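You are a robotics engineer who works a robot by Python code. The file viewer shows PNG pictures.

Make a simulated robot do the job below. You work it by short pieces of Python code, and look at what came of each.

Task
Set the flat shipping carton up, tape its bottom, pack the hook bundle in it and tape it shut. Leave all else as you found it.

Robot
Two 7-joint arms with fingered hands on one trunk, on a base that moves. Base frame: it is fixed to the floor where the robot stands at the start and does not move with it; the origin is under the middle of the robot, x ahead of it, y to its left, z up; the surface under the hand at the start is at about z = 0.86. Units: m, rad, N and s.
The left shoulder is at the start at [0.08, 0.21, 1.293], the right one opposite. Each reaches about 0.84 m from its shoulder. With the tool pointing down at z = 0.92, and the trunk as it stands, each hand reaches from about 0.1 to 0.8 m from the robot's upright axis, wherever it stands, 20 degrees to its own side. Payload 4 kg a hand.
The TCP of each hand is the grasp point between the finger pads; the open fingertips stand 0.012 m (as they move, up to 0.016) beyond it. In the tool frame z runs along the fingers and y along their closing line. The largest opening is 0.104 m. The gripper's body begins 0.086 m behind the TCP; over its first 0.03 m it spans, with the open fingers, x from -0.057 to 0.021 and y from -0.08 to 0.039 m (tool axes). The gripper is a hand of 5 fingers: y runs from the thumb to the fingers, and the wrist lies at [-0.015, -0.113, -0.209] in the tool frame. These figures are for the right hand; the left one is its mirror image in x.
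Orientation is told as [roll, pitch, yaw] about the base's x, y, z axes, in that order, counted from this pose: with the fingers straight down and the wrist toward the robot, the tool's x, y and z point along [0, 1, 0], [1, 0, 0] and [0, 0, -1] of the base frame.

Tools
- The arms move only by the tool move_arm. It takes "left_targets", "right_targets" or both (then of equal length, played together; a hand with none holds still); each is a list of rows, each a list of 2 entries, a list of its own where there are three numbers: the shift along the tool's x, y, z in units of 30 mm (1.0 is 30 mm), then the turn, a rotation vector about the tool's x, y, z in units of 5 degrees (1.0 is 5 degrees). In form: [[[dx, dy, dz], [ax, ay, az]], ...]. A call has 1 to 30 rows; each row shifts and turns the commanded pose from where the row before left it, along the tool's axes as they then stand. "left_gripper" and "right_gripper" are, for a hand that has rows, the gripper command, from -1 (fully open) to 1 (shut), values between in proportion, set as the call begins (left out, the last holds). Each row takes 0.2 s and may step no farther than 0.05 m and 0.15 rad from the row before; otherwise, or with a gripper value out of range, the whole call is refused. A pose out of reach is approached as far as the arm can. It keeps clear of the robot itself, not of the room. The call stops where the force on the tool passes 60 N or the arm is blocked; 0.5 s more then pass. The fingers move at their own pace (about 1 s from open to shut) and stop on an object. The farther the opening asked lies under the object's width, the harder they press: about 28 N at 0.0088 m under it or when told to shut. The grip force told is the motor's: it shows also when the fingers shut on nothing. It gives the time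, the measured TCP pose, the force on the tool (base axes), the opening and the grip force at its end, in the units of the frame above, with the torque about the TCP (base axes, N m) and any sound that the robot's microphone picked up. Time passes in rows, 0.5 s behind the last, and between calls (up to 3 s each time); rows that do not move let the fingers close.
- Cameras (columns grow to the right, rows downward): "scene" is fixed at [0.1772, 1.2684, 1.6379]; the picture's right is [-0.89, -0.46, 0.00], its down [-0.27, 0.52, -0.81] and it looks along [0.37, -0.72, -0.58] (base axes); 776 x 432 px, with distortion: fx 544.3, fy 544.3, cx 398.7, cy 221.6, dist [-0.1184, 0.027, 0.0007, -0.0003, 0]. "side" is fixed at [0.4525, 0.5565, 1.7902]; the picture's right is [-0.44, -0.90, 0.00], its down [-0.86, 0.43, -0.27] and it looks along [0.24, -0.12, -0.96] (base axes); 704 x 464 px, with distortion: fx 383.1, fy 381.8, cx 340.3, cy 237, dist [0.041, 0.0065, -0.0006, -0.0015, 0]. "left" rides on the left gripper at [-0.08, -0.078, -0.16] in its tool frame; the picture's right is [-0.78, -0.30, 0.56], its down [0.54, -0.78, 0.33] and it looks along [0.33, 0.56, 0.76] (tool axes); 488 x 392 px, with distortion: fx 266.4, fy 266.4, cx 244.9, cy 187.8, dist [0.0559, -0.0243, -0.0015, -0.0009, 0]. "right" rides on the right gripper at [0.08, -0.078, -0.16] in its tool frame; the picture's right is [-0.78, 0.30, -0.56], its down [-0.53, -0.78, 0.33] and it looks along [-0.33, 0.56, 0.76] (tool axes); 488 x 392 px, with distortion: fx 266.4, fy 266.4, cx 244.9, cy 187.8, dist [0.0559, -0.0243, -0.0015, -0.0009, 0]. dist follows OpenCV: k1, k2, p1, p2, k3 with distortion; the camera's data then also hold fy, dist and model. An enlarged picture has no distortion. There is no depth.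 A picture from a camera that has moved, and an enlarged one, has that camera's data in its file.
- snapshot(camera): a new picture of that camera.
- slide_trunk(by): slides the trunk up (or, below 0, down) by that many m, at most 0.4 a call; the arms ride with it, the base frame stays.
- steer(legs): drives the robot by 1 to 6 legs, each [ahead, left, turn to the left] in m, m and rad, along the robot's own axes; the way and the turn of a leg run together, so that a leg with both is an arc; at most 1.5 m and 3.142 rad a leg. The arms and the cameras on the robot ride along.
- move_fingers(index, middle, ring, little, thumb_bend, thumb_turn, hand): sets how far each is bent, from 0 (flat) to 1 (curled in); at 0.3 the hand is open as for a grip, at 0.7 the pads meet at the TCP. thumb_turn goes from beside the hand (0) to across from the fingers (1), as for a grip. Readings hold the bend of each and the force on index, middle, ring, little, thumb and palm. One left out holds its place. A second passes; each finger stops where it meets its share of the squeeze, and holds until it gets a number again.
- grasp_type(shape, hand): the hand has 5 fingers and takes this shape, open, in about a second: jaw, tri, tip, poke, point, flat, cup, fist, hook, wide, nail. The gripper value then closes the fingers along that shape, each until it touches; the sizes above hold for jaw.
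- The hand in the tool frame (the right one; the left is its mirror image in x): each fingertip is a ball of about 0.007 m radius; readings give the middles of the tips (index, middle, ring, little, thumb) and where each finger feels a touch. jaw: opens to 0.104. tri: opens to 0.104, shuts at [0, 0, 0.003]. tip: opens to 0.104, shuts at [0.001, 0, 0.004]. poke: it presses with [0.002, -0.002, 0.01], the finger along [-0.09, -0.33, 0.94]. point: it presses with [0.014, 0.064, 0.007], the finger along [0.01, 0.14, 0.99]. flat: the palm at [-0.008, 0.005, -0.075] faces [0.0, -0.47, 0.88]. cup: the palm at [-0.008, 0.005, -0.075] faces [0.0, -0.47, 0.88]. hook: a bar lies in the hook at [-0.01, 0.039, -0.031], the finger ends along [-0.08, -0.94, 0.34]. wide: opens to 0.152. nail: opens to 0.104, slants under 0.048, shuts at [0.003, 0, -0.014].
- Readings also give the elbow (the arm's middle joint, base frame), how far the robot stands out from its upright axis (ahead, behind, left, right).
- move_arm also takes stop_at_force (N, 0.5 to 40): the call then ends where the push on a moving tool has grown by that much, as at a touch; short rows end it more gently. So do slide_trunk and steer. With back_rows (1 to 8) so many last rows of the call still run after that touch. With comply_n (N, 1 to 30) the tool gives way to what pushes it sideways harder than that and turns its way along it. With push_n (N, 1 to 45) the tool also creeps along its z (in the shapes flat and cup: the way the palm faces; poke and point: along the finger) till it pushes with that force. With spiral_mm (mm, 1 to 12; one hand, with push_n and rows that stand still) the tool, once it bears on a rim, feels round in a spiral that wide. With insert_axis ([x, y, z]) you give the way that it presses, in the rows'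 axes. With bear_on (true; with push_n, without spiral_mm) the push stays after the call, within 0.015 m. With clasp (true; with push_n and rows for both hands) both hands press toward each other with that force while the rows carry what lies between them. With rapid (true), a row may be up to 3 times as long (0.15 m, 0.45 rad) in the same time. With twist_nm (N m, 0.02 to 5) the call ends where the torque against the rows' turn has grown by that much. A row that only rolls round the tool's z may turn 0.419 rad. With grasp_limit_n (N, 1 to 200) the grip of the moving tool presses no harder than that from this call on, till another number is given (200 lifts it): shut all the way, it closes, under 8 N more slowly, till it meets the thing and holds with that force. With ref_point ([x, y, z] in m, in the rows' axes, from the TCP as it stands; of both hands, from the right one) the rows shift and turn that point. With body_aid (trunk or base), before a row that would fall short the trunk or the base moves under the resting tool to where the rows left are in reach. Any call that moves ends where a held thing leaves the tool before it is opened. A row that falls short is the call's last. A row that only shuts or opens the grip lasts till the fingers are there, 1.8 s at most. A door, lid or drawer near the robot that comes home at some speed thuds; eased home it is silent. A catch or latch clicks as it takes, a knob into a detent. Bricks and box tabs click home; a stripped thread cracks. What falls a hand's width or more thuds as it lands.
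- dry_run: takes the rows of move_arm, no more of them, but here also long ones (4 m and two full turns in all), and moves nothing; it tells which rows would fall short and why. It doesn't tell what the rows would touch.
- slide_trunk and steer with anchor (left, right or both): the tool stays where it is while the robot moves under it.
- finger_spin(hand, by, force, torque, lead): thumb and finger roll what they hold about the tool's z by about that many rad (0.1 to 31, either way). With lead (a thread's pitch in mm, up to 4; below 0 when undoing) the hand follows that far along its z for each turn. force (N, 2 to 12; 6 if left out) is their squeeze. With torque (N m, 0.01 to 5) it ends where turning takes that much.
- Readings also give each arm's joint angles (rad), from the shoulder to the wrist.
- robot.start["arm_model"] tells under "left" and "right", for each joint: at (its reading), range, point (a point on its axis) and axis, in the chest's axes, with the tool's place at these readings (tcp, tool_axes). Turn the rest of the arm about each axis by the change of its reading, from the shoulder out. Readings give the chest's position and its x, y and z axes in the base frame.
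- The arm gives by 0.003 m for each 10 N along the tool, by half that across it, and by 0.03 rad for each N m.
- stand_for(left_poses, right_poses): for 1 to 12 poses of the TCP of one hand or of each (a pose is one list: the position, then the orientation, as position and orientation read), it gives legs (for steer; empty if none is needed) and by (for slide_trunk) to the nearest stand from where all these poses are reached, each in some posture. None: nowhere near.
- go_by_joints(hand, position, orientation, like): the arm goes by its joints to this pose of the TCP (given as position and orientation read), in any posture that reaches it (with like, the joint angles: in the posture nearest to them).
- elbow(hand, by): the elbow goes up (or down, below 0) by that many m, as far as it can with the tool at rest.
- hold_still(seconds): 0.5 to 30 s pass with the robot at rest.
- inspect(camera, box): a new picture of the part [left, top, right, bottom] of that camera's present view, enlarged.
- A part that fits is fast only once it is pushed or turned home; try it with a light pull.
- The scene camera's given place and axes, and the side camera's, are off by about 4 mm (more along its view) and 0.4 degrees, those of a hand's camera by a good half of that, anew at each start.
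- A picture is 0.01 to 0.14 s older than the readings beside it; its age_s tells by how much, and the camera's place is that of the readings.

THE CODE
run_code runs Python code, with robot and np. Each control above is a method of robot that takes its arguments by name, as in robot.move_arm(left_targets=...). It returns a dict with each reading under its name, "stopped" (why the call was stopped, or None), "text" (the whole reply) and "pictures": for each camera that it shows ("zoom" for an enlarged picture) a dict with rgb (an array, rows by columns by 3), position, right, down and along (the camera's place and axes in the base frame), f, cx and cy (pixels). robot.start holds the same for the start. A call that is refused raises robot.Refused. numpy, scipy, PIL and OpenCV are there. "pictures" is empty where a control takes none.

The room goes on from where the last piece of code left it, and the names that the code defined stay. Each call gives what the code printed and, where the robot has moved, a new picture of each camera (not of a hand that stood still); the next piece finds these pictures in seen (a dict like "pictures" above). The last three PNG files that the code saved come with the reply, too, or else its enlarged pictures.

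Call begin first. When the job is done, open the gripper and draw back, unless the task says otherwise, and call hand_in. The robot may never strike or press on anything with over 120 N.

Request:
begin()

```text
The code runs in /workdir/runs/start0.
time_s: 0.0
left_position: [0.2891, 0.3631, 1.0112]
left_orientation: [0.0, 0.0, -0.001]
left_wrist_force: [0.0, -0.1, -1.0]
left_wrist_torque: [0.03, 0.03, 0.02]
left_gripper_width: 0.104
left_grasp_force: 0.0
left_shape: jaw
left_bend: [0.3, 0.3, 0.3, 0.3, 0.3, 0.97]
left_finger forces: [0.0, 0.1, 0.0, 0.0, 0.1, 0.0]
left_fingertips: [[-0.0052, 0.0579, 0.0027], [0.0111, 0.0592, 0.0043], [0.0281, 0.0592, 0.0003], [0.043, 0.0572, -0.0192], [-0.0005, -0.0589, 0.0017]]
left_joint angles: [0.005, 0.122, 1.105, 2.314, 0.518, -2.005, -0.815]
left_elbow: [0.1086, 0.1929, 0.9951]
right_position: [0.6142, 0.0248, 1.0866]
right_orientation: [-0.001, 0.001, 0.0]
right_wrist_force: [0.0, -0.3, -0.3]
right_wrist_torque: [-0.03, 0.01, -0.05]
right_gripper_width: 0.1035
right_grasp_force: 0.1
right_shape: jaw
right_bend: [0.3, 0.3, 0.3, 0.3, 0.3, 0.97]
right_finger forces: [0.0, 0.0, 0.0, 0.0, 0.0, 0.0]
right_fingertips: [[0.0059, 0.058, 0.0028], [-0.0108, 0.0597, 0.0032], [-0.0283, 0.0591, 0.0004], [-0.0431, 0.0568, -0.0188], [0.0002, -0.0582, 0.0013]]
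right_joint angles: [-0.094, 1.108, -0.728, 1.201, 0.257, -1.593, 0.744]
right_elbow: [0.3434, -0.1966, 1.1436]
trunk travel left (down, up): [-0.668, 0.172]
robot x, y, heading: [0.0001, -0.0025, 0.004]
stands out: [0.691, 0.27, 0.429, 0.279]
chest position: [0.0026, 0.0005, 1.2929]
chest axes: [[1.0, 0.0, -0.0023], [0.0, 1.0, -0.0007], [0.0023, 0.0007, 1.0]]
at 0 s; pictures: scene, right, left, side
```

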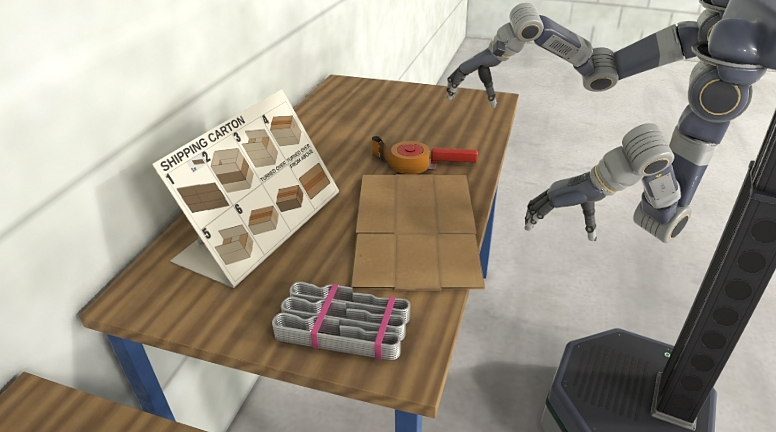

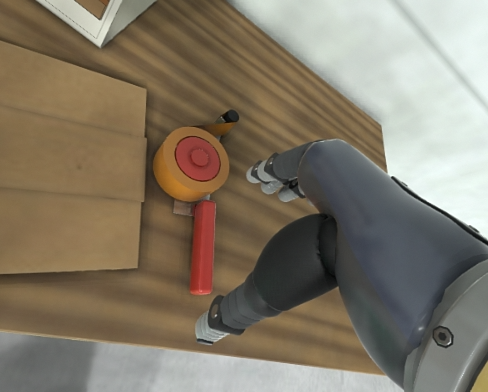

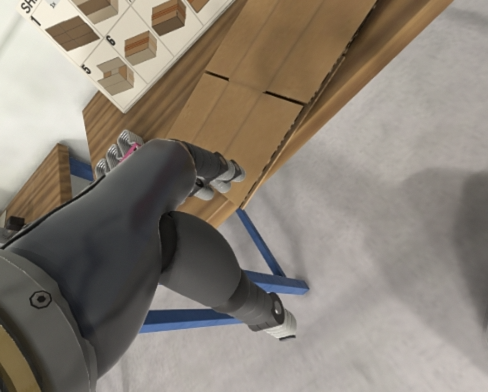

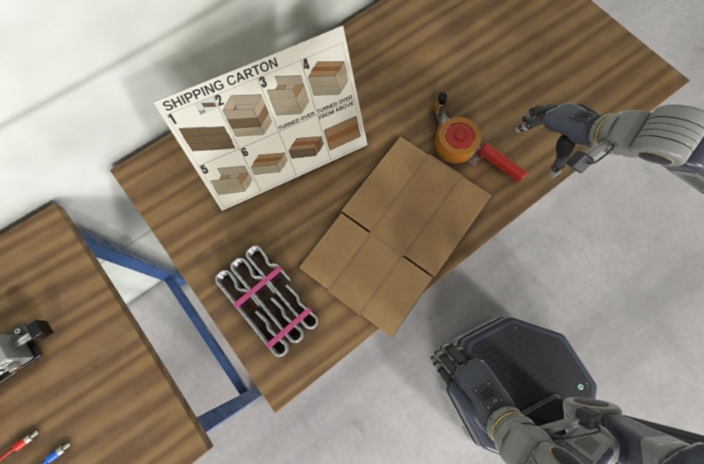

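```python
from PIL import Image
def save(p,name): Image.fromarray(np.asarray(p['rgb']).astype('uint8')).save(name)
print(robot.start.keys())
print(robot.start['arm_model'])
r=robot.inspect(camera='side',box=[150,20,380,215]); save(r['pictures']['zoom'],'a.png'); print(r['pictures']['zoom']['rgb'].shape)
r=robot.inspect(camera='scene',box=[140,80,350,295]); save(r['pictures']['zoom'],'b.png')
r=robot.inspect(camera='right',box=[130,90,280,310]); save(r['pictures']['zoom'],'c.png')
print({k:(v if k!='rgb' else 0) for k,v in r['pictures']['zoom'].items()})
print({k:(v if k!='rgb' else 0) for k,v in robot.start['pictures']['side'].items()})
```

```text
dict_keys(['stopped', 'text', 'time_s', 'left_position', 'left_orientation', 'left_wrist_force', 'left_wrist_torque', 'left_gripper_width', 'left_grasp_force', 'left_shape', 'left_bend', 'left_finger forces', 'left_fingertips', 'left_joint angles', 'left_elbow', 'right_position', 'right_orientation', 'right_wrist_force', 'right_wrist_torque', 'right_gripper_width', 'right_grasp_force', 'right_shape', 'right_bend', 'right_finger forces', 'right_fingertips', 'right_joint angles', 'right_elbow', 'trunk travel left (down, up)', 'robot x, y, heading', 'stands out', 'chest position', 'chest axes', 'pictures', 'arm_model'])
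{'left': {'at': [0.00471, 0.12165, 1.10567, 2.31378, 0.51854, -2.00503, -0.81472], 'range': [[-1.8675, 1.8675], [-1.15192, 2.16421], [-2.56563, 2.56563], [0.03491, 2.56563], [-2.86234, 2.86234], [-2.00713, 2.00713], [-3.00197, 3.00197]], 'point': [[0.0768, 0.209, 0.0704], [0.077, 0.2091, 0.0004], [0.0881, 0.2092, -0.0889], [0.1053, 0.1915, -0.2984], [0.1206, 0.2426, -0.2161], [0.1698, 0.377, -0.0708], [0.2122, 0.3771, -0.1265]], 'axis': [[-0.0023, -0.0007, 1.0], [0.0047, -1.0, -0.0007], [-0.1237, -0.0013, 0.9923], [0.889, -0.4445, 0.1102], [-0.2411, -0.6589, -0.7126], [0.5791, -0.6869, 0.4391], [-0.605, -0.0011, 0.7962]], 'slides': [False, False, False, False, False, False, False], 'tcp': [0.2841, 0.3623, -0.2795], 'tool_axes': [[0.0002, 1.0, 0.0015], [1.0, -0.0002, 0.004], [0.004, 0.0015, -1.0]]}, 'right': {'at': [-0.09495, 1.10811, -0.72798, 1.20061, 0.25709, -1.59349, 0.74421], 'range': [[-1.8675, 1.8675], [-1.15192, 2.16421], [-2.56563, 2.56563], [0.03491, 2.56563], [-2.86234, 2.86234], [-2.00713, 2.00713], [-3.00197, 3.00197]], 'point': [[0.0768, -0.211, 0.0701], [0.077, -0.2109, 0.0001], [0.1572, -0.2033, -0.0399], [0.3392, -0.1993, -0.1465], [0.3794, -0.1308, -0.0889], [0.496, 0.0073, 0.0055], [0.5383, 0.0074, -0.0502]], 'axis': [[0.0023, 0.0007, -1.0], [0.0948, -0.9955, -0.0005], [0.8919, 0.0851, -0.4442], [0.365, -0.7154, 0.5958], [0.5717, 0.6773, 0.4631], [0.5399, -0.7355, 0.4093], [0.6047, 0.0007, -0.7965]], 'slides': [False, False, False, False, False, False, False], 'tcp': [0.6102, 0.0225, -0.2033], 'tool_axes': [[-0.0005, 1.0, 0.0005], [1.0, 0.0005, 0.0036], [0.0036, 0.0005, -1.0]]}}
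(461, 704, 3)
{'position': array([0.5393, 0.1046, 1.2456]), 'right': array([ 0.2975, -0.7749,  0.5577]), 'down': array([-0.7766, -0.5361, -0.3308]), 'along': array([ 0.5553, -0.3347, -0.7613]), 'f': 478.7, 'cx': 314.6, 'cy': 174.0, 'age_s': 0.025, 'rgb': 0}
{'position': array([0.4525, 0.5565, 1.7902]), 'right': array([-0.4429, -0.8966,  0.    ]), 'down': array([-0.8641,  0.4268, -0.2668]), 'along': array([ 0.2392, -0.1181, -0.9638]), 'f': 383.1, 'cx': 340.3, 'cy': 237.0, 'fy': 381.8, 'dist': array([ 0.041 ,  0.0065, -0.0006, -0.0015,  0.    ]), 'model': 'radial', 'age_s': 0.051, 'rgb': 0}
at 0 s; pictures: a.png, b.png, c.png
```

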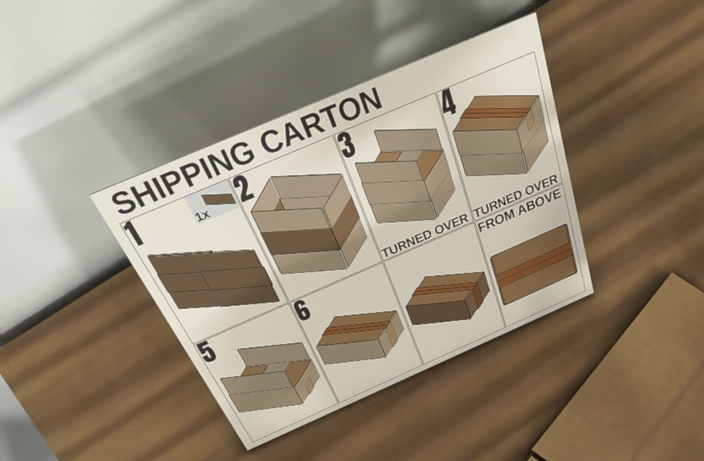

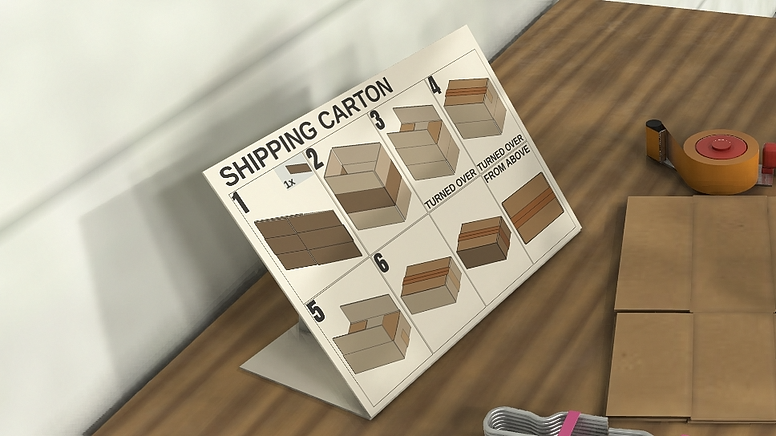

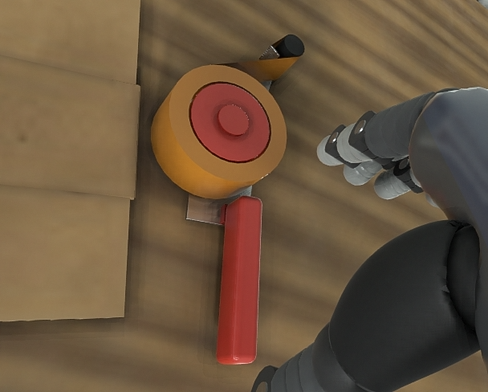

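```python
import cv2
from scipy.spatial.transform import Rotation as Rot
np.set_printoptions(precision=4,suppress=True,linewidth=150)
def ray(p,u,v):
    f=p['f']; fy=p.get('fy',f)
    if 'dist' in p and p['dist'] is not None:
        K=np.array([[f,0,p['cx']],[0,fy,p['cy']],[0,0,1.]])
        x,y=cv2.undistortPoints(np.array([[[u,v]]],float),K,np.array(p['dist'],float))[0,0]
    else:
        x=(u-p['cx'])/f; y=(v-p['cy'])/fy
    d=x*np.array(p['right'])+y*np.array(p['down'])+np.array(p['along'])
    return np.array(p['position']),d/np.linalg.norm(d)
def onz(p,u,v,z):
    o,d=ray(p,u,v); return o+d*(z-o[2])/d[2]
def proj(p,P):
    P=np.atleast_2d(np.array(P,float))-np.array(p['position'])
    c=np.stack([P@p['right'],P@p['down'],P@p['along']],1)
    f=p['f']; fy=p.get('fy',f)
    K=np.array([[f,0,p['cx']],[0,fy,p['cy']],[0,0,1.]])
    dist=np.array(p['dist'],float) if p.get('dist') is not None else np.zeros(5)
    return cv2.projectPoints(c,np.zeros(3),np.zeros(3),K,dist)[0][:,0]
def tri(*obs):
    A=np.zeros((3,3));b=np.zeros(3);rs=[]
    for p,u,v in obs:
        o,d=ray(p,u,v);M=np.eye(3)-np.outer(d,d);A+=M;b+=M@o;rs.append((o,M))
    X=np.linalg.solve(A,b)
    return X,[round(float(np.linalg.norm(M@(X-o))),4) for o,M in rs]
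def zoom(cam,box,name):
    p=robot.inspect(camera=cam,box=box)['pictures']['zoom']; save(p,name); return p
za=zoom('scene',[360,120,490,190],'a.png')
zb=zoom('side',[415,85,545,195],'b.png')
zc=zoom('scene',[330,160,510,300],'c.png')
```

```text
at 0 s; pictures: a.png, b.png, c.png
```

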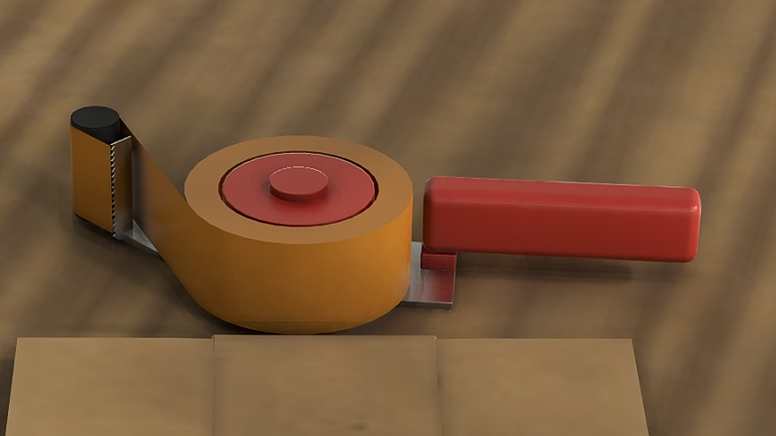

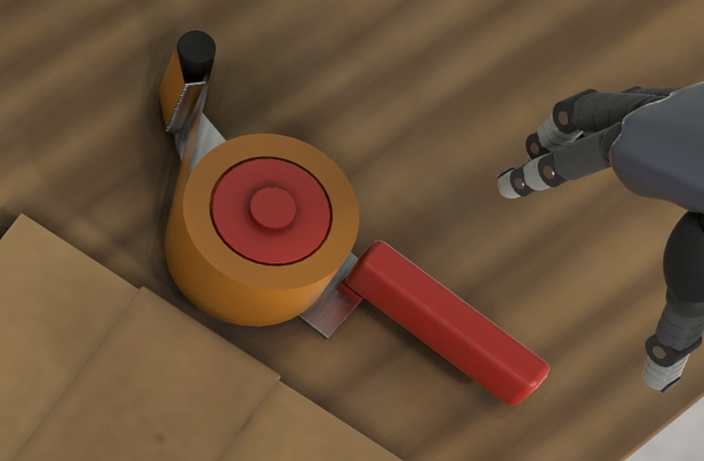

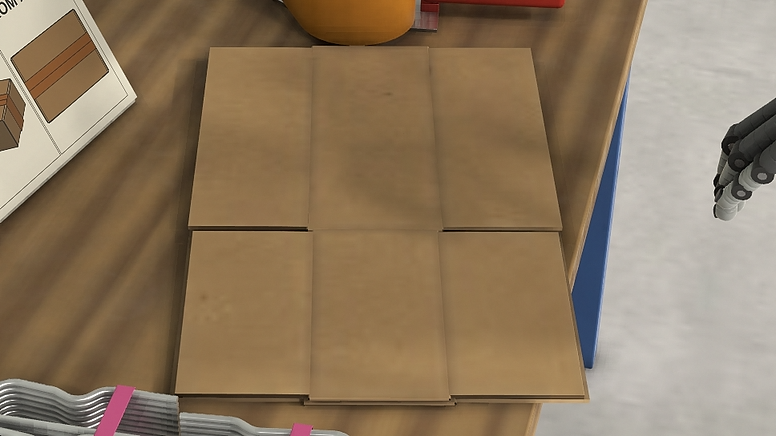

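```python
zd=zoom('side',[285,125,505,345],'a.png')
ze=zoom('side',[200,235,330,365],'b.png')
zf=zoom('scene',[260,270,420,370],'c.png')
print(zd['rgb'].shape,ze['rgb'].shape)
```

```text
(461, 704, 3) (461, 704, 3)
at 0 s; pictures: a.png, b.png, c.png
```

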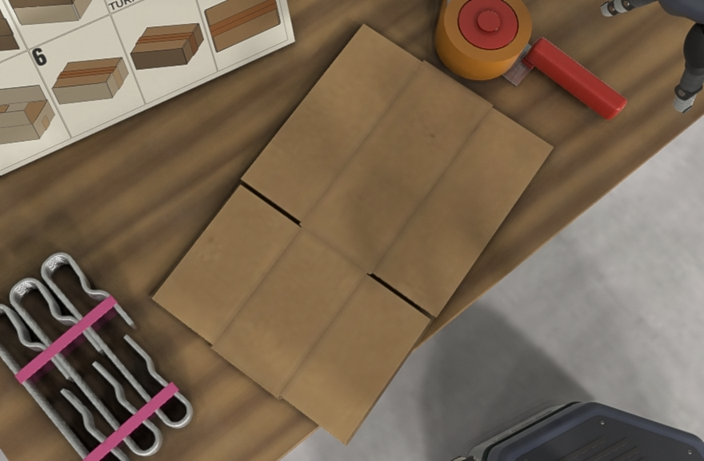

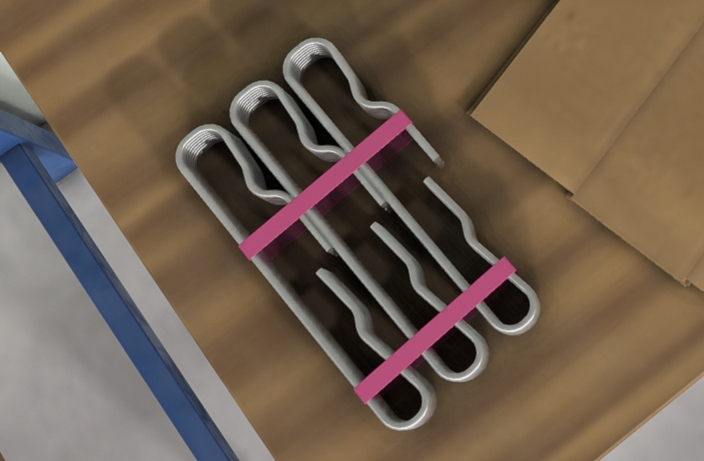

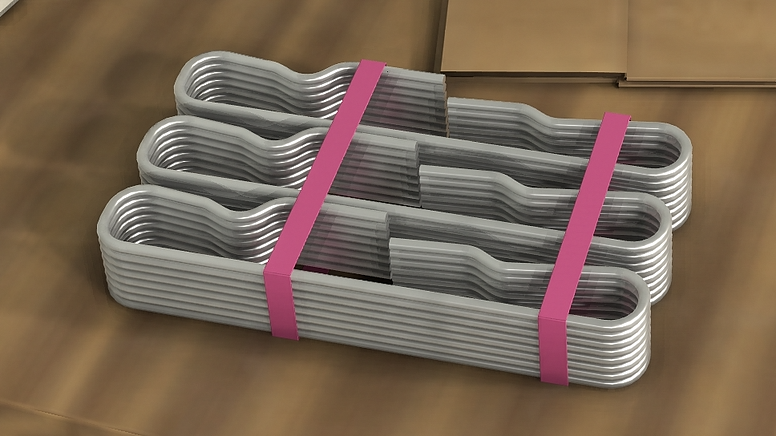

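```python
S=robot.start['pictures']; 
pairs={'far-wall':((211,47),(363,24)),'far-robot':((531,48),(554,148)),'near-wall':((176,393),(152,297)),'near-robot':((585,397),(346,443)),
'slotW':((309,230),(301,224)),'slotR':((440,230),(370,274)),'farW':((313,46),(425,60)),'farR':((429,46),(493,105)),'nearW':((310,399),(212,347)),'nearR':((451,401),(279,398)),
'slotWo':((189,226),(241,179)),'slotRo':((562,229),(434,316))}
C={}
for k,(a,b) in pairs.items():
    C[k],e=tri((zc,*a),(zd,*b)); print(k,C[k],e, onz(zd,*b,0.868))
for a,b in [('farW','farR'),('farW','slotW'),('slotW','nearW'),('far-wall','farW'),('farR','far-robot'),('nearW','nearR'),('slotW','slotR'),('near-wall','nearW'),('nearR','near-robot')]:
    d=C[b]-C[a];print(a,b,np.linalg.norm(d).round(4),np.degrees(np.arctan2(d[1],d[0])).round(1))
print('table')
for a,b in [((438,408),(275,409)),((80,317),(111,171)),((519,94),(690,81))]:
    print(tri((S['scene'],*a),(S['side'],*b)))
print('gun')
for k,a,b in [('roller',(95,116),(196,47)),('hub',(298,180),(273,207)),('plate',(453,304),(328,337)),('bladetop',(111,145),(186,84)),('bladebot',(113,236),(166,130)),('bladetop2',(131,136),(207,82))]:
    print(k,tri((za,*a),(zb,*b)))
print('bundle')
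for a,b in [((361,60),(404,110)),((386,62),(412,121)),((264,266),(238,245)),((290,273),(248,260)),((606,112),(508,257)),((630,115),(517,269)),((539,313),(355,389)),((567,317),(364,403))]:
    print(tri((zf,*a),(ze,*b)))
print('card')
for a,b in [((233,287),(222,210)),((339,192),(367,146)),((152,164),(154,104)),((281,89),(343,26))]:
    print(tri((S['scene'],*a),(S['side'],*b)))
```

```text
far-wall [0.8548 0.1784 0.8771] [0.003, 0.003] [0.8619 0.1756 0.868 ]
far-robot [0.6039 0.0505 0.8765] [0.0031, 0.0031] [0.6082 0.047  0.868 ]
near-wall [0.6552 0.5661 0.866 ] [0.0034, 0.0034] [0.6579 0.5674 0.868 ]
near-robot [0.4092 0.4411 0.8636] [0.0032, 0.0032] [0.4124 0.4428 0.868 ]
slotW [0.6561 0.3705 0.8722] [0.0028, 0.0028] [0.6596 0.3706 0.868 ]
slotR [0.5666 0.3267 0.8736] [0.0021, 0.0021] [0.5693 0.3261 0.868 ]
farW [0.7774 0.1317 0.8743] [0.0026, 0.0026] [0.7822 0.1296 0.868 ]
farR [0.6857 0.0873 0.8758] [0.0032, 0.0032] [0.6907 0.0844 0.868 ]
nearW [0.5722 0.5288 0.8649] [0.0029, 0.0029] [0.5744 0.53   0.868 ]
nearR [0.4871 0.486  0.8639] [0.0024, 0.0024] [0.4892 0.4872 0.868 ]
slotWo [0.738  0.4097 0.874 ] [0.0027, 0.0027] [0.7424 0.4097 0.868 ]
slotRo [0.4881 0.2833 0.8727] [0.0048, 0.0048] [0.4927 0.2836 0.868 ]
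farW farR 0.1019 -154.2
farW slotW 0.2678 116.9
slotW nearW 0.1794 117.9
far-wall farW 0.0905 -148.9
farR far-robot 0.0897 -155.8
nearW nearR 0.0952 -153.3
slotW slotR 0.0995 -153.9
near-wall nearW 0.091 -155.8
nearR near-robot 0.0899 -150.0
table
(array([0.3818, 0.7476, 0.8496]), [0.0088, 0.0088])
(array([1.11  , 0.8986, 0.8529]), [0.0013, 0.0013])
(array([ 0.6517, -0.5971,  0.8677]), [0.0041, 0.0041])
gun
roller (array([0.8896, 0.0425, 0.9203]), [0.0025, 0.0025])
hub (array([0.7721, 0.0576, 0.9211]), [0.0026, 0.0026])
plate (array([0.698 , 0.0419, 0.8658]), [0.0034, 0.0034])
bladetop (array([0.8713, 0.0594, 0.9167]), [0.0024, 0.0024])
bladebot (array([0.871 , 0.0604, 0.8676]), [0.0025, 0.0025])
bladetop2 (array([0.8669, 0.0471, 0.9169]), [0.0022, 0.0022])
bundle
(array([0.6719, 0.6056, 0.8973]), [0.0014, 0.0014])
(array([0.661 , 0.6032, 0.899 ]), [0.0028, 0.0028])
(array([0.6361, 0.7372, 0.9014]), [0.0025, 0.0025])
(array([0.6244, 0.7351, 0.9009]), [0.0026, 0.0026])
(array([0.5528, 0.5842, 0.8977]), [0.0019, 0.0019])
(array([0.5424, 0.5819, 0.8986]), [0.0027, 0.0027])
(array([0.5203, 0.7053, 0.8999]), [0.0024, 0.0024])
(array([0.5091, 0.7031, 0.9012]), [0.0033, 0.0033])
card
(array([0.8792, 0.6807, 0.8614]), [0.0017, 0.0017])
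(array([0.8761, 0.2662, 0.8647]), [0.0017, 0.0017])
(array([1.0246, 0.6825, 1.1229]), [0.0008, 0.0008])
(array([1.0273, 0.266 , 1.125 ]), [0.0, 0.0])
at 0 s; pictures: none, as the robot has not moved
```

```python
import time
R0=np.array([[0,1,0],[1,0,0],[0,0,-1.]]).T
def o2R(o): return Rot.from_euler('xyz',o).as_matrix()@R0
def R2o(R): return Rot.from_matrix(R@R0.T).as_euler('xyz')
last=dict(robot.start)
def upd(r):
    global last
    last.update({k:v for k,v in r.items() if k!='pictures'}); return r
def pose(h): return np.array(last[h+'_position'],float),o2R(last[h+'_orientation'])
def brief(r,hs=('left','right')):
    if r.get('stopped'): print('STOPPED:',r['stopped'])
    for h in hs:
        if h+'_position' in r:
            print(h[0].upper(),'p',r[h+'_position'],'o',np.degrees(r[h+'_orientation']).round(1),'F',r[h+'_wrist_force'],'T',r[h+'_wrist_torque'],'w',r[h+'_gripper_width'],'g',r[h+'_grasp_force'],'ff',r.get(h+'_finger forces'))
    known=('time_s','left_','right_','trunk','robot x','stands','chest','stopped','text','pictures')
    for k,v in r.items():
        if not k.startswith(known): print(k,v)
def interp(p0,Ra,p1,Rb,n):
    rv=Rot.from_matrix(Ra.T@Rb).as_rotvec()
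    return [(p0+(p1-p0)*i/n,Ra@Rot.from_rotvec(rv*i/n).as_matrix()) for i in range(1,n+1)]
def nsteps(p0,Ra,p1,Rb,step,astep):
    return max(1,int(np.ceil(np.linalg.norm(p1-p0)/step-1e-6)),int(np.ceil(Rot.from_matrix(Ra.T@Rb).magnitude()/astep-1e-6)))
def torows(p,R,poses):
    rows=[]
    for q,Q in poses:
        rows.append([list(map(float,R.T@(q-p)/0.03)),list(map(float,Rot.from_matrix(R.T@Q).as_rotvec()/np.radians(5)))]); p,R=q,Q
    return rows
print([m for m in dir(robot) if not m.startswith('_')])
z1=zoom('side',[270,50,365,165],'a.png')
z2=zoom('scene',[235,105,335,245],'b.png')
z3=zoom('left',[180,0,400,220],'c.png')
```

```text
['Refused', 'start']
at 0 s; pictures: a.png, b.png, c.png
```

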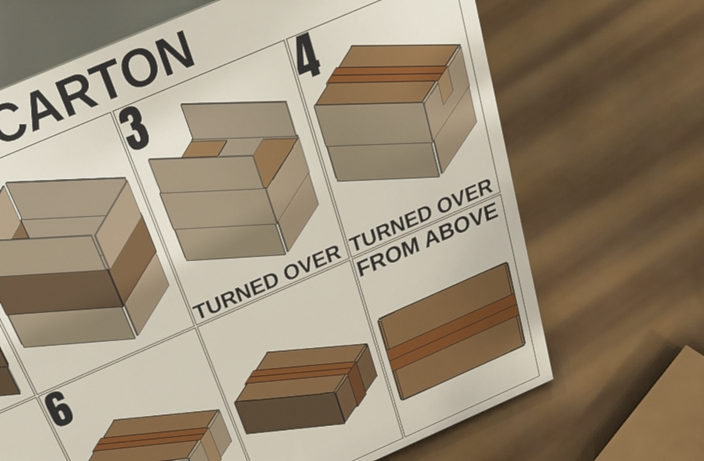

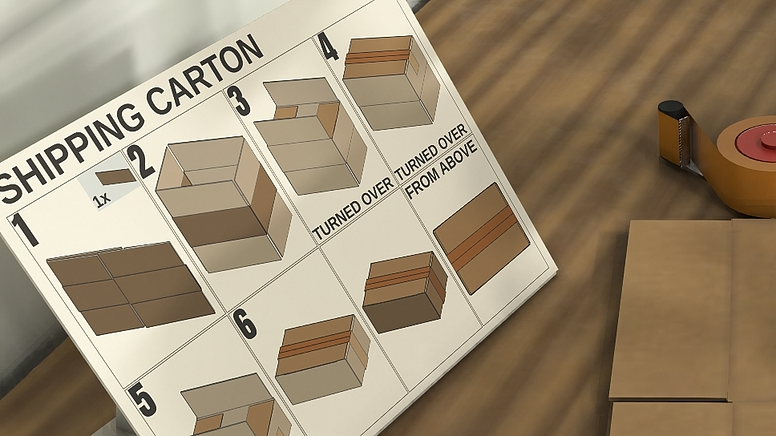

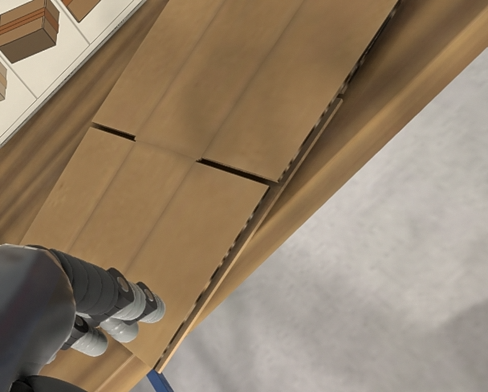

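```python
AM=robot.start['arm_model']
def fk_chest(h,q,full=False):
    m=AM[h]; R=np.eye(3); t=np.zeros(3); pts=[];axs=[]
    for i in range(7):
        a=np.array(m['axis'][i]);a=a/np.linalg.norm(a);p=np.array(m['point'][i])
        pts.append(R@p+t);axs.append(R@a)
        Q=Rot.from_rotvec(a*(q[i]-m['at'][i])).as_matrix()
        t=R@(p-Q@p)+t; R=R@Q
    P=R@np.array(m['tcp'])+t; T=R@np.array(m['tool_axes']).T
    return (P,T,np.array(pts),np.array(axs)) if full else (P,T)
def chest(): return np.array(last['chest position']),np.array(last['chest axes']).T
def fk(h,q,ch=None):
    c,A=ch or chest(); P,T=fk_chest(h,q); return c+A@P,A@T
def ik1(h,p,R,q0,ch=None,it=80):
    c,A=ch or chest(); p=A.T@(np.array(p)-c); R=A.T@R
    q=np.array(q0,float); rg=np.array(AM[h]['range'])
    for _ in range(it):
        P,T,pts,axs=fk_chest(h,q,True)
        e=np.r_[p-P,0.3*Rot.from_matrix(R@T.T).as_rotvec()]
        if np.linalg.norm(e)<3e-4: break
        J=np.r_[np.cross(axs,P-pts).T,0.3*axs.T]
        dq=J.T@np.linalg.solve(J@J.T+4e-4*np.eye(6),e)
        lock=((q<=rg[:,0]+1e-6)&(dq<0))|((q>=rg[:,1]-1e-6)&(dq>0))
        if lock.any():
            J[:,lock]=0; dq=J.T@np.linalg.solve(J@J.T+4e-4*np.eye(6),e)
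        dq*=min(1,0.4/max(1e-9,np.abs(dq).max()))
        q=np.clip(q+dq,rg[:,0],rg[:,1])
    return q,np.linalg.norm(e)
def margin(h,q):
    rg=np.array(AM[h]['range']); return np.minimum(q-rg[:,0],rg[:,1]-q).min()
def iks(h,p,R,ch=None,n=12,seed=0):
    rng=np.random.default_rng(seed); rg=np.array(AM[h]['range']); out=[]
    for i in range(n):
        q0=last[h+'_joint angles'] if i==0 else rng.uniform(rg[:,0]*0.7,rg[:,1]*0.7)
        q,e=ik1(h,p,R,q0,ch)
        if e<1e-3: out.append(q)
    return sorted(out,key=lambda q:-margin(h,q))
def armpts(h,q,ch=None):
    c,A=ch or chest(); P,T,pts,axs=fk_chest(h,q,True); return (A@pts.T).T+c
for h in('left','right'):
    print(fk(h,last[h+'_joint angles'])[0],last[h+'_position']); print(armpts(h,last[h+'_joint angles']))
def D(*deg): return o2R(np.radians(deg))
def plan(h,wps,step,astep):
    p,R=pose(h); segs=[]
    for q,Q in wps:
        q=p if q is None else np.array(q,float); Q=R if Q is None else Q
        segs.append((p,R,q,Q,nsteps(p,R,q,Q,step,astep))); p,R=q,Q
    return segs
def go(L=None,Rr=None,step=0.03,astep=0.12,hold=0,dry=False,quiet=False,lg=None,rg=None,**kw):
    W={}
    for h,w in(('left',L),('right',Rr)):
        if w is not None: W[h]=plan(h,w if isinstance(w,list) else [w],step,astep)
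    ns=[max(W[h][i][4] for h in W) for i in range(len(next(iter(W.values()))))]
    rows={}
    for h in W:
        ps=[]
        for s,n in zip(W[h],ns): ps+=interp(*s[:4],n)
        rows[h]=torows(*pose(h),ps)+[[[0,0,0],[0,0,0]]]*hold
    N=len(next(iter(rows.values())))
    if dry:
        if N>30:
            rows={h:torows(*pose(h),[(s[2],s[3]) for s in W[h]]) for h in W}
        r=robot.dry_run(**{h+'_targets':rows[h] for h in rows}); print(r['text']); return r
    for i in range(0,N,30):
        a={h+'_targets':rows[h][i:i+30] for h in rows}
        if lg is not None: a['left_gripper']=lg
        if rg is not None: a['right_gripper']=rg
        r=upd(robot.move_arm(**a,**kw))
        if r['stopped']: break
    if not quiet: brief(r,tuple(W))
    for h in W:
        e=np.linalg.norm(pose(h)[0]-W[h][-1][2]); ea=Rot.from_matrix(pose(h)[1].T@W[h][-1][3]).magnitude()
        if (e>0.004 or ea>0.04) and not r['stopped']: print('  !! off',h,round(e,4),round(ea,3))
    return r
def snap(cam): return robot.snapshot(camera=cam)['pictures'][cam]
# camera geometry in tool frame
CAM={'left':(np.array([-0.08,-0.078,-0.16]),np.array([0.33,0.56,0.76])),'right':(np.array([0.08,-0.078,-0.16]),np.array([-0.33,0.56,0.76]))}
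go(L=([0.33,0.25,0.98],D(0,-35,20)),dry=True)
```

```text
[0.2861 0.3626 1.0126] [0.2891, 0.3631, 1.0112]
[[0.0796 0.2095 1.363 ]
 [0.0796 0.2096 1.293 ]
 [0.0905 0.2096 1.2037]
 [0.1073 0.1918 0.9941]
 [0.1228 0.2429 1.0764]
 [0.1723 0.3774 1.2215]
 [0.2146 0.3775 1.1657]]
[0.6126 0.0225 1.0883] [0.6142, 0.0248, 1.0866]
[[ 0.0796 -0.2105  1.363 ]
 [ 0.0796 -0.2104  1.293 ]
 [ 0.1597 -0.2029  1.2528]
 [ 0.3415 -0.1992  1.1457]
 [ 0.3818 -0.1306  1.2032]
 [ 0.4987  0.0074  1.2973]
 [ 0.5409  0.0075  1.2415]]
every row is in reach
left fingertips at the last pose, as now bent (base frame): [[0.377, 0.261, 1.011], [0.373, 0.278, 1.011], [0.365, 0.293, 1.015], [0.348, 0.303, 1.029], [0.284, 0.234, 0.945]]
at 0 s; pictures: scene, side
```

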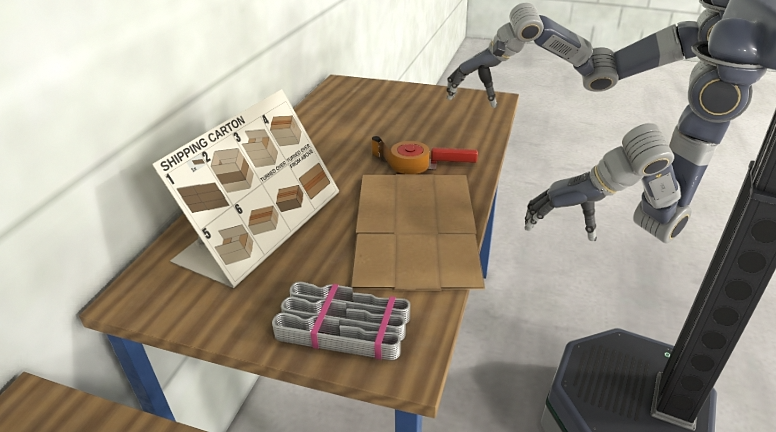

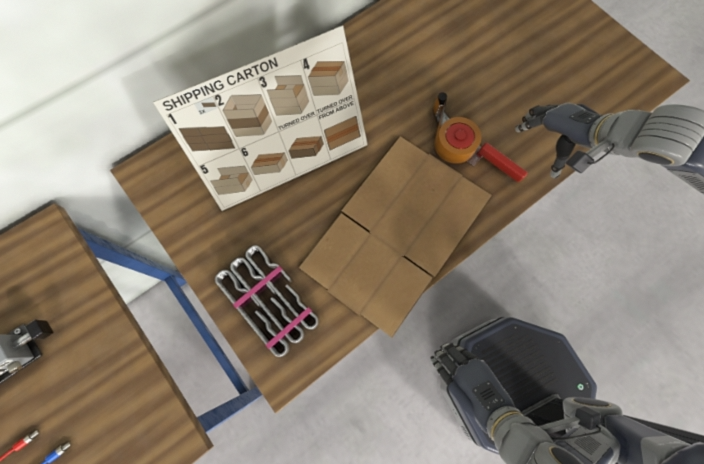

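```python
z1=zoom('left',[250,60,350,160],'a.png')
z2=zoom('left',[225,130,305,210],'b.png')
z3=zoom('scene',[420,220,500,300],'c.png')
```

```text
at 0 s; pictures: a.png, b.png, c.png
```

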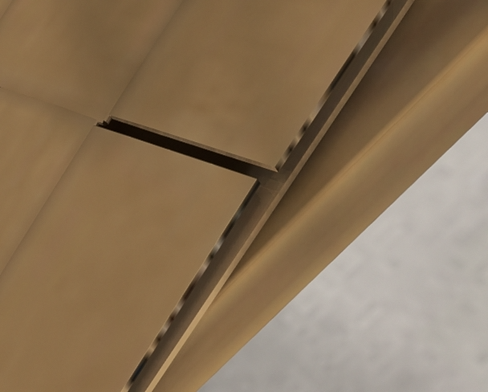

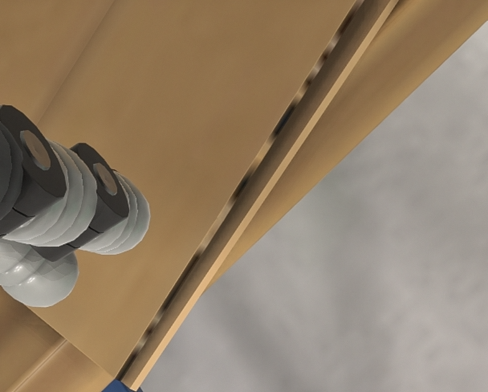

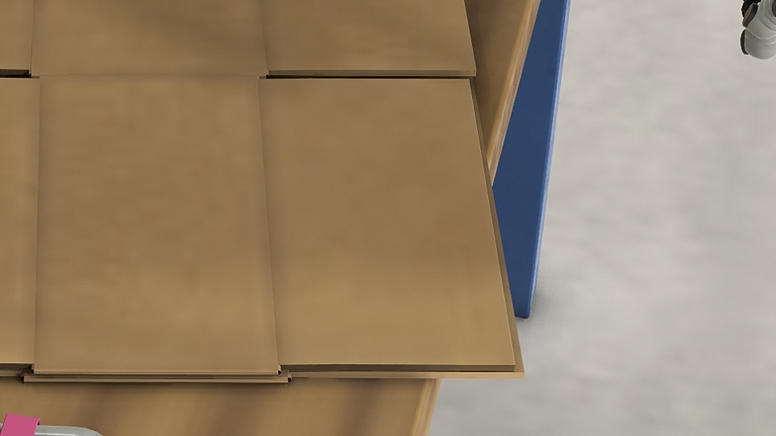

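```python
a=onz(S['side'],275,409,0.86);b=onz(S['side'],690,81,0.86);print(a,b,np.degrees(np.arctan2(*(a-b)[[1,0]]))-90)
TH=np.radians(11.4); TB=Rot.from_euler('z',TH).as_matrix()  # table -> base
def pose(h): return TB.T@np.array(last[h+'_position'],float),TB.T@o2R(last[h+'_orientation'])
def chest(): return TB.T@np.array(last['chest position']),TB.T@np.array(last['chest axes']).T
_ray,_proj=ray,proj
def ray(p,u,v):
    o,d=_ray(p,u,v); return TB.T@o,TB.T@d
def proj(p,P): return _proj(p,np.atleast_2d(np.array(P,float))@TB.T)
def force(h): return TB.T@np.array(last[h+'_wrist_force'])
def torque(h): return TB.T@np.array(last[h+'_wrist_torque'])
def tips(h):
    p,R=pose(h); return p+np.array(last[h+'_fingertips'])@R.T
def brief(r,hs=('left','right')):
    if r.get('stopped'): print('STOPPED:',r['stopped'])
    for h in hs:
        p,R=pose(h)
        print(h[0].upper(),'p',p,'o',np.degrees(R2o(R)).round(1),'F',force(h).round(1),'T',torque(h).round(2),'w',last[h+'_gripper_width'],'g',last[h+'_grasp_force'],'ff',last.get(h+'_finger forces'))
    known=('time_s','left_','right_','trunk','robot x','stands','chest','stopped','text','pictures')
    for k,v in r.items():
        if not k.startswith(known): print(k,v)
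def gj(h,p,R,like=None):
    kw={} if like is None else {'like':[float(x) for x in like]}
    r=upd(robot.go_by_joints(hand=h,position=list(map(float,TB@np.array(p))),orientation=list(map(float,R2o(TB@R))),**kw)); brief(r,(h,)); print('  q',last[h+'_joint angles'],'elbow',TB.T@last[h+'_elbow']); return r
def base():
    x,y,t=last['robot x, y, heading']; p=TB.T@np.array([x,y,0]); return p[0],p[1],t-TH
def drive(u,v,th=0,**kw):
    x,y,t=base(); d=Rot.from_euler('z',-t).apply([u-x,v-y,0])
    legs=[]
    if np.linalg.norm(d)>0.002: legs.append([float(d[0]),float(d[1]),0.])
    if abs(th-t)>0.004: legs.append([0.,0.,float(th-t)])
    r=upd(robot.steer(legs=legs,**kw)); print('base',np.array(base()),r['stopped']); return r
def trunk(by,**kw):
    r=upd(robot.slide_trunk(by=float(by),**kw)); print('chest',chest()[0],r['stopped']); return r
for k in C: print(k,TB.T@C[k])
go(L=(TB.T@[0.40,0.33,1.05],TB.T@D(0,0,-20)),Rr=(TB.T@[0.48,-0.15,1.07],TB.T@D(0,0,20)))
drive(0.16,0.18,0)
brief(last)
for c in('scene','side'): save(snap(c),c+'.png')
```

```text
[0.3908 0.7485 0.86  ] [ 0.6571 -0.6046  0.86  ] 11.133802978087118
far-wall [0.8732 0.006  0.8771]
far-robot [ 0.602  -0.0699  0.8765]
near-wall [0.7541 0.4255 0.866 ]
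near-robot [0.4884 0.3515 0.8636]
slotW [0.7163 0.2335 0.8722]
slotR [0.62   0.2083 0.8736]
farW [ 0.7881 -0.0246  0.8743]
farR [ 0.6894 -0.0499  0.8758]
nearW [0.6654 0.4053 0.8649]
nearR [0.5736 0.3802 0.8639]
slotWo [0.8044 0.2557 0.874 ]
slotRo [0.5344 0.1812 0.8727]
L p [0.4553 0.2441 1.0504] o [  0.    0.3 -31.1] F [ 0.2  0.7 -0.3] T [-0.03  0.02  0.01] w 0.104 g 0.0 ff [0.1, 0.1, 0.0, 0.1, 0.0, 0.1]
R p [ 0.4405 -0.2431  1.0704] o [-0.  -0.2  8.6] F [-0.2 -1.2  0.3] T [-0.01 -0.02  0.02] w 0.1035 g 0.0 ff [0.0, 0.0, 0.0, 0.0, 0.0, 0.0]
left joints allow a turn about the tool's z of [3.142, -4.538]
right joints allow a turn about the tool's z of [0.698, -3.316]
base [ 0.1606  0.1832 -0.003 ] None
L p [0.5625 0.5101 1.0507] o [  0.1   0.3 -20.1] F [ 0.5 -0.3  0.5] T [0.   0.01 0.01] w 0.104 g 0.0 ff [0.0, 0.1, 0.0, 0.1, 0.0, 0.0]
R p [0.6412 0.0271 1.0702] o [-0.1 -0.2 19.8] F [0.7 0.3 0.4] T [-0.   -0.01 -0.01] w 0.1035 g 0.0 ff [0.1, 0.0, 0.1, 0.1, 0.0, 0.1]
arm_model {'left': {'at': [0.00471, 0.12165, 1.10567, 2.31378, 0.51854, -2.00503, -0.81472], 'range': [[-1.8675, 1.8675], [-1.15192, 2.16421], [-2.56563, 2.56563], [0.03491, 2.56563], [-2.86234, 2.86234], [-2.00713, 2.00713], [-3.00197, 3.00197]], 'point': [[0.0768, 0.209, 0.0704], [0.077, 0.2091, 0.0004], [0.0881, 0.2092, -0.0889], [0.1053, 0.1915, -0.2984], [0.1206, 0.2426, -0.2161], [0.1698, 0.377, -0.0708], [0.2122, 0.3771, -0.1265]], 'axis': [[-0.0023, -0.0007, 1.0], [0.0047, -1.0, -0.0007], [-0.1237, -0.0013, 0.9923], [0.889, -0.4445, 0.1102], [-0.2411, -0.6589, -0.7126], [0.5791, -0.6869, 0.4391], [-0.605, -0.0011, 0.7962]], 'slides': [False, False, False, False, False, False, False], 'tcp': [0.2841, 0.3623, -0.2795], 'tool_axes': [[0.0002, 1.0, 0.0015], [1.0, -0.0002, 0.004], [0.004, 0.0015, -1.0]]}, 'right':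 {'at': [-0.09495, 1.10811, -0.72798, 1.20061, 0.25709, -1.59349, 0.74421], 'range': [[-1.8675, 1.8675], [-1.15192, 2.16421], [-2.56563, 2.56563], [0.03491, 2.56563], [-2.86234, 2.86234], [-2.00713, 2.00713], [-3.00197, 3.00197]], 'point': [[0.0768, -0.211, 0.0701], [0.077, -0.2109, 0.0001], [0.1572, -0.2033, -0.0399], [0.3392, -0.1993, -0.1465], [0.3794, -0.1308, -0.0889], [0.496, 0.0073, 0.0055], [0.5383, 0.0074, -0.0502]], 'axis': [[0.0023, 0.0007, -1.0], [0.0948, -0.9955, -0.0005], [0.8919, 0.0851, -0.4442], [0.365, -0.7154, 0.5958], [0.5717, 0.6773, 0.4631], [0.5399, -0.7355, 0.4093], [0.6047, 0.0007, -0.7965]], 'slides': [False, False, False, False, False, False, False], 'tcp': [0.6102, 0.0225, -0.2033], 'tool_axes': [[-0.0005, 1.0, 0.0005], [1.0, 0.0005, 0.0036], [0.0036, 0.0005, -1.0]]}}
left joints allow a turn about the tool's z of [3.142, -4.538]
right joints allow a turn about the tool's z of [0.698, -3.316]
at 6 s; pictures: scene, right, left, side, scene.png, side.png
```

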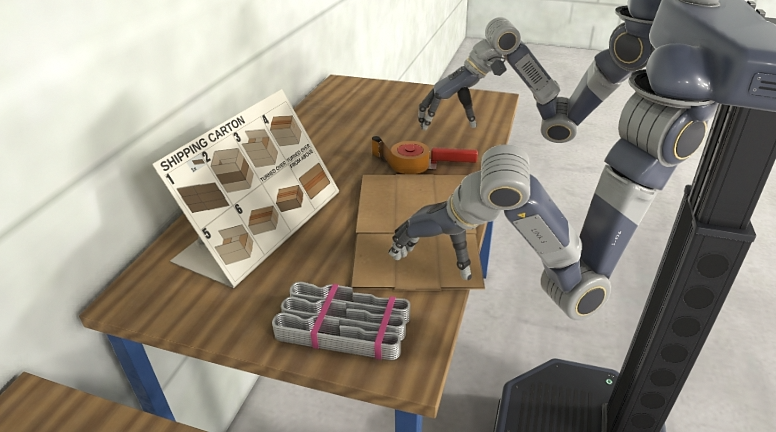

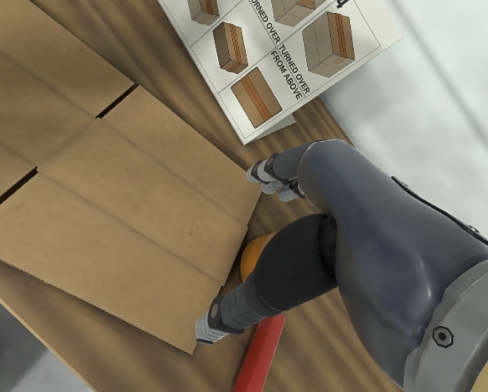

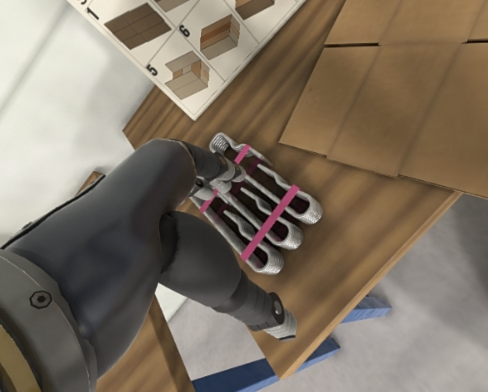

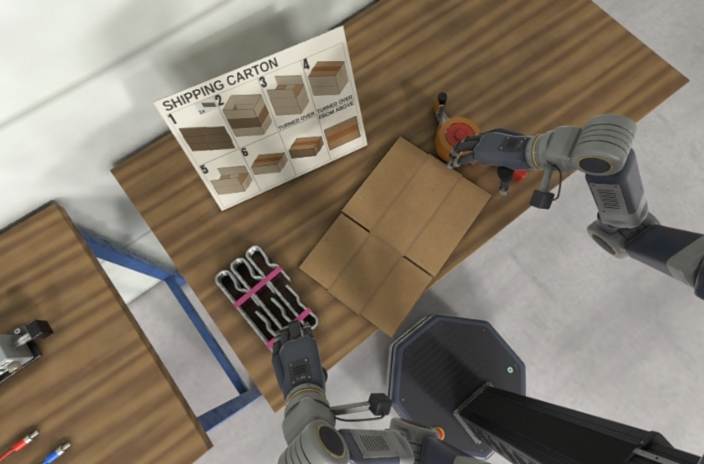

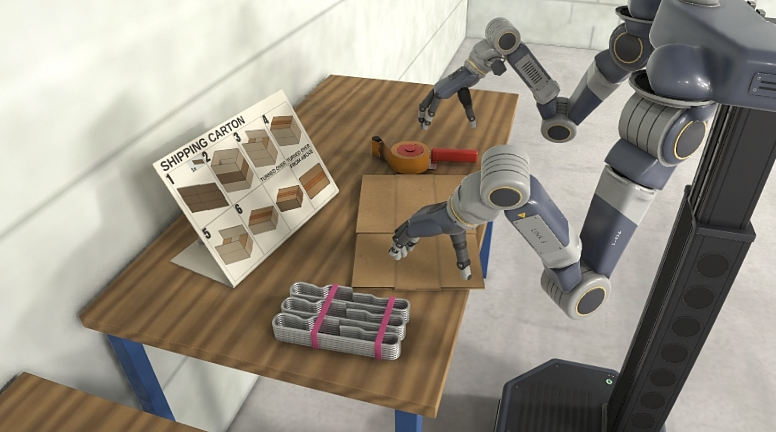

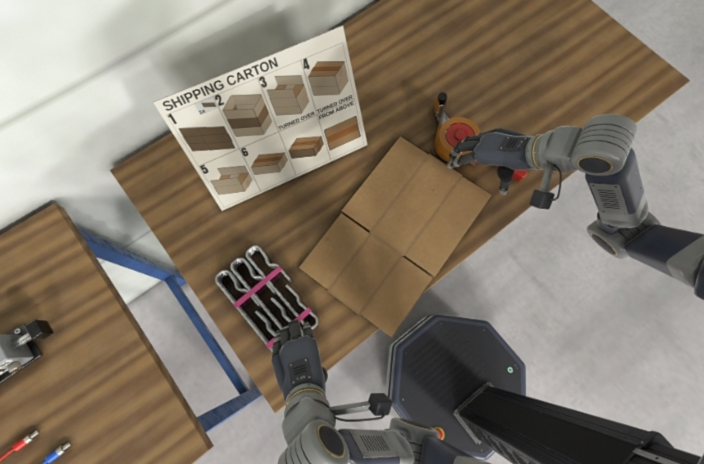

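```python
def brief(r,hs=('left','right')):
    if r.get('stopped'): print('STOPPED:',r['stopped'])
    for h in hs:
        p,R=pose(h)
        print(h[0].upper(),'p',p,'o',np.degrees(R2o(R)).round(1),'F',force(h).round(1),'T',torque(h).round(2),'w',last[h+'_gripper_width'],'g',last[h+'_grasp_force'],'ff',last.get(h+'_finger forces'))
    known=('time_s','left_','right_','trunk','robot x','stands','chest','stopped','text','pictures','arm_model','left joints','right joints')
    for k,v in r.items():
        if not k.startswith(known): print(k,v)
def zoomat(cam,P,half,name):
    p=snap(cam); x,y=proj(p,P)[0]; H,W=p['rgb'].shape[:2]
    hx=half*W/H
    x=np.clip(x,hx,W-hx); y=np.clip(y,half,H-half)
    return zoom(cam,[int(x-hx),int(y-half),int(x+hx),int(y+half)],name)
go(Rr=([0.80,-0.22,1.02],D(0,0,0)))
go(Rr=([0.86,-0.23,0.97],D(0,0,0)))
print(TB.T@last['right_elbow'])
g1=zoomat('right',[0.85,-0.125,0.9],55,'a.png'); g1f=snap('right')
```

```text
R p [ 0.7983 -0.2205  1.0189] o [ 0.5  0.  -0.2] F [0.7 0.5 0.2] T [0.03 0.01 0.01] w 0.1035 g 0.0 ff [0.0, 0.1, 0.1, 0.0, 0.0, 0.0]
R p [ 0.8597 -0.229   0.97  ] o [-0.2  0.   0.4] F [-0.7 -0.5  0.1] T [-0.01 -0.02  0.  ] w 0.1035 g 0.0 ff [0.0, 0.1, 0.1, 0.0, 0.0, 0.1]
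[ 0.4538 -0.1732  1.1348]
at 10 s; pictures: scene, right, side, a.png
```

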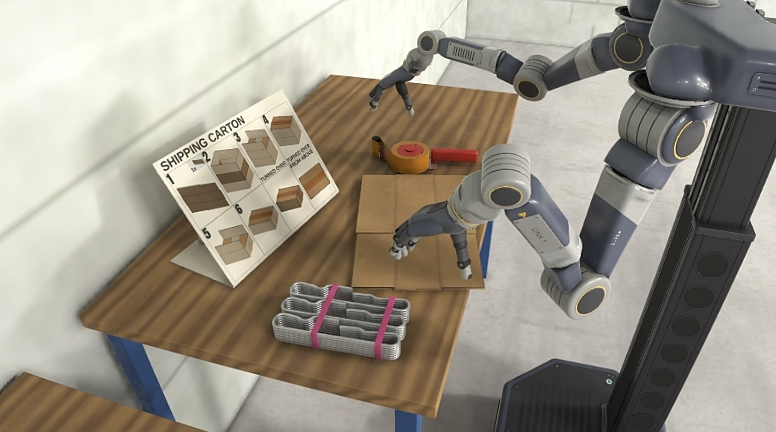

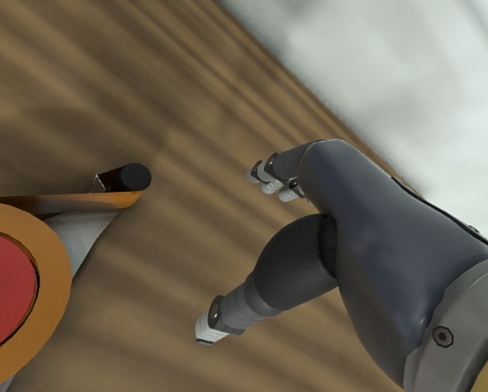

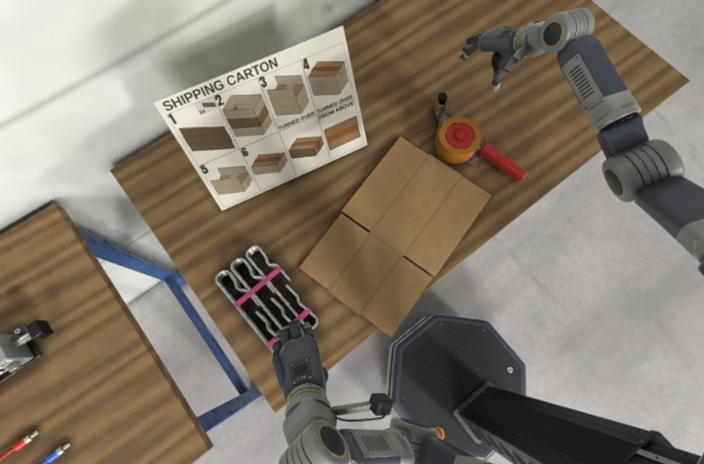

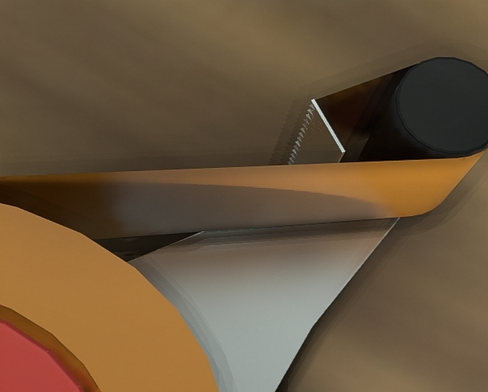

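```python
def rect(p,z,u0,u1,v0,v1,s=2500,name=None,grid=0.02):
    # picture up = +u , right = -v
    us=np.arange(u1,u0,-1/s); vs=np.arange(v1,v0,-1/s)
    U,V=np.meshgrid(us,vs,indexing='ij'); P=np.stack([U.ravel(),V.ravel(),np.full(U.size,z)],1)
    px=proj(p,P).astype('float32').reshape(len(us),len(vs),2)
    im=cv2.remap(np.asarray(p['rgb']).astype('uint8'),px[...,0],px[...,1],cv2.INTER_CUBIC)
    ov=im.copy()
    for u in np.arange(np.ceil(u0/grid)*grid,u1,grid):
        y=int(round((u1-u)*s)); cv2.line(ov,(0,y),(im.shape[1],y),(0,255,255),1)
    for v in np.arange(np.ceil(v0/grid)*grid,v1,grid):
        x=int(round((v1-v)*s)); cv2.line(ov,(x,0),(x,im.shape[0]),(0,255,255),1)
    im=cv2.addWeighted(im,0.75,ov,0.25,0)
    for u in np.arange(np.ceil(u0/grid)*grid,u1,grid): cv2.putText(im,'%.2f'%u,(0,int((u1-u)*s)),0,0.35,(255,255,0),1)
    for v in np.arange(np.ceil(v0/grid)*grid,v1,grid): cv2.putText(im,'%.2f'%v,(int((v1-v)*s)-12,10),0,0.33,(255,255,0),1)
    if name: Image.fromarray(im).save(name)
    return im
def campose(h,cpos,R): return np.array(cpos)-R@CAM[h][0],R
R=D(0,25,0)
go(Rr=campose('right',[0.76,-0.15,1.20],R))
g2f=snap('right')
rect(g2f,0.916,0.56,0.92,-0.22,-0.02,name='a.png')
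g2=zoomat('right',[0.83,-0.12,0.9],60,'b.png')
```

```text
R p [ 0.7658 -0.2297  1.0217] o [-0.1 24.9 -0.2] F [-0.2 -0.9 -0.6] T [-0.03  0.01 -0.02] w 0.1035 g 0.1 ff [0.1, 0.0, 0.0, 0.1, 0.1, 0.0]
at 11 s; pictures: scene, right, side, a.png, b.png
```

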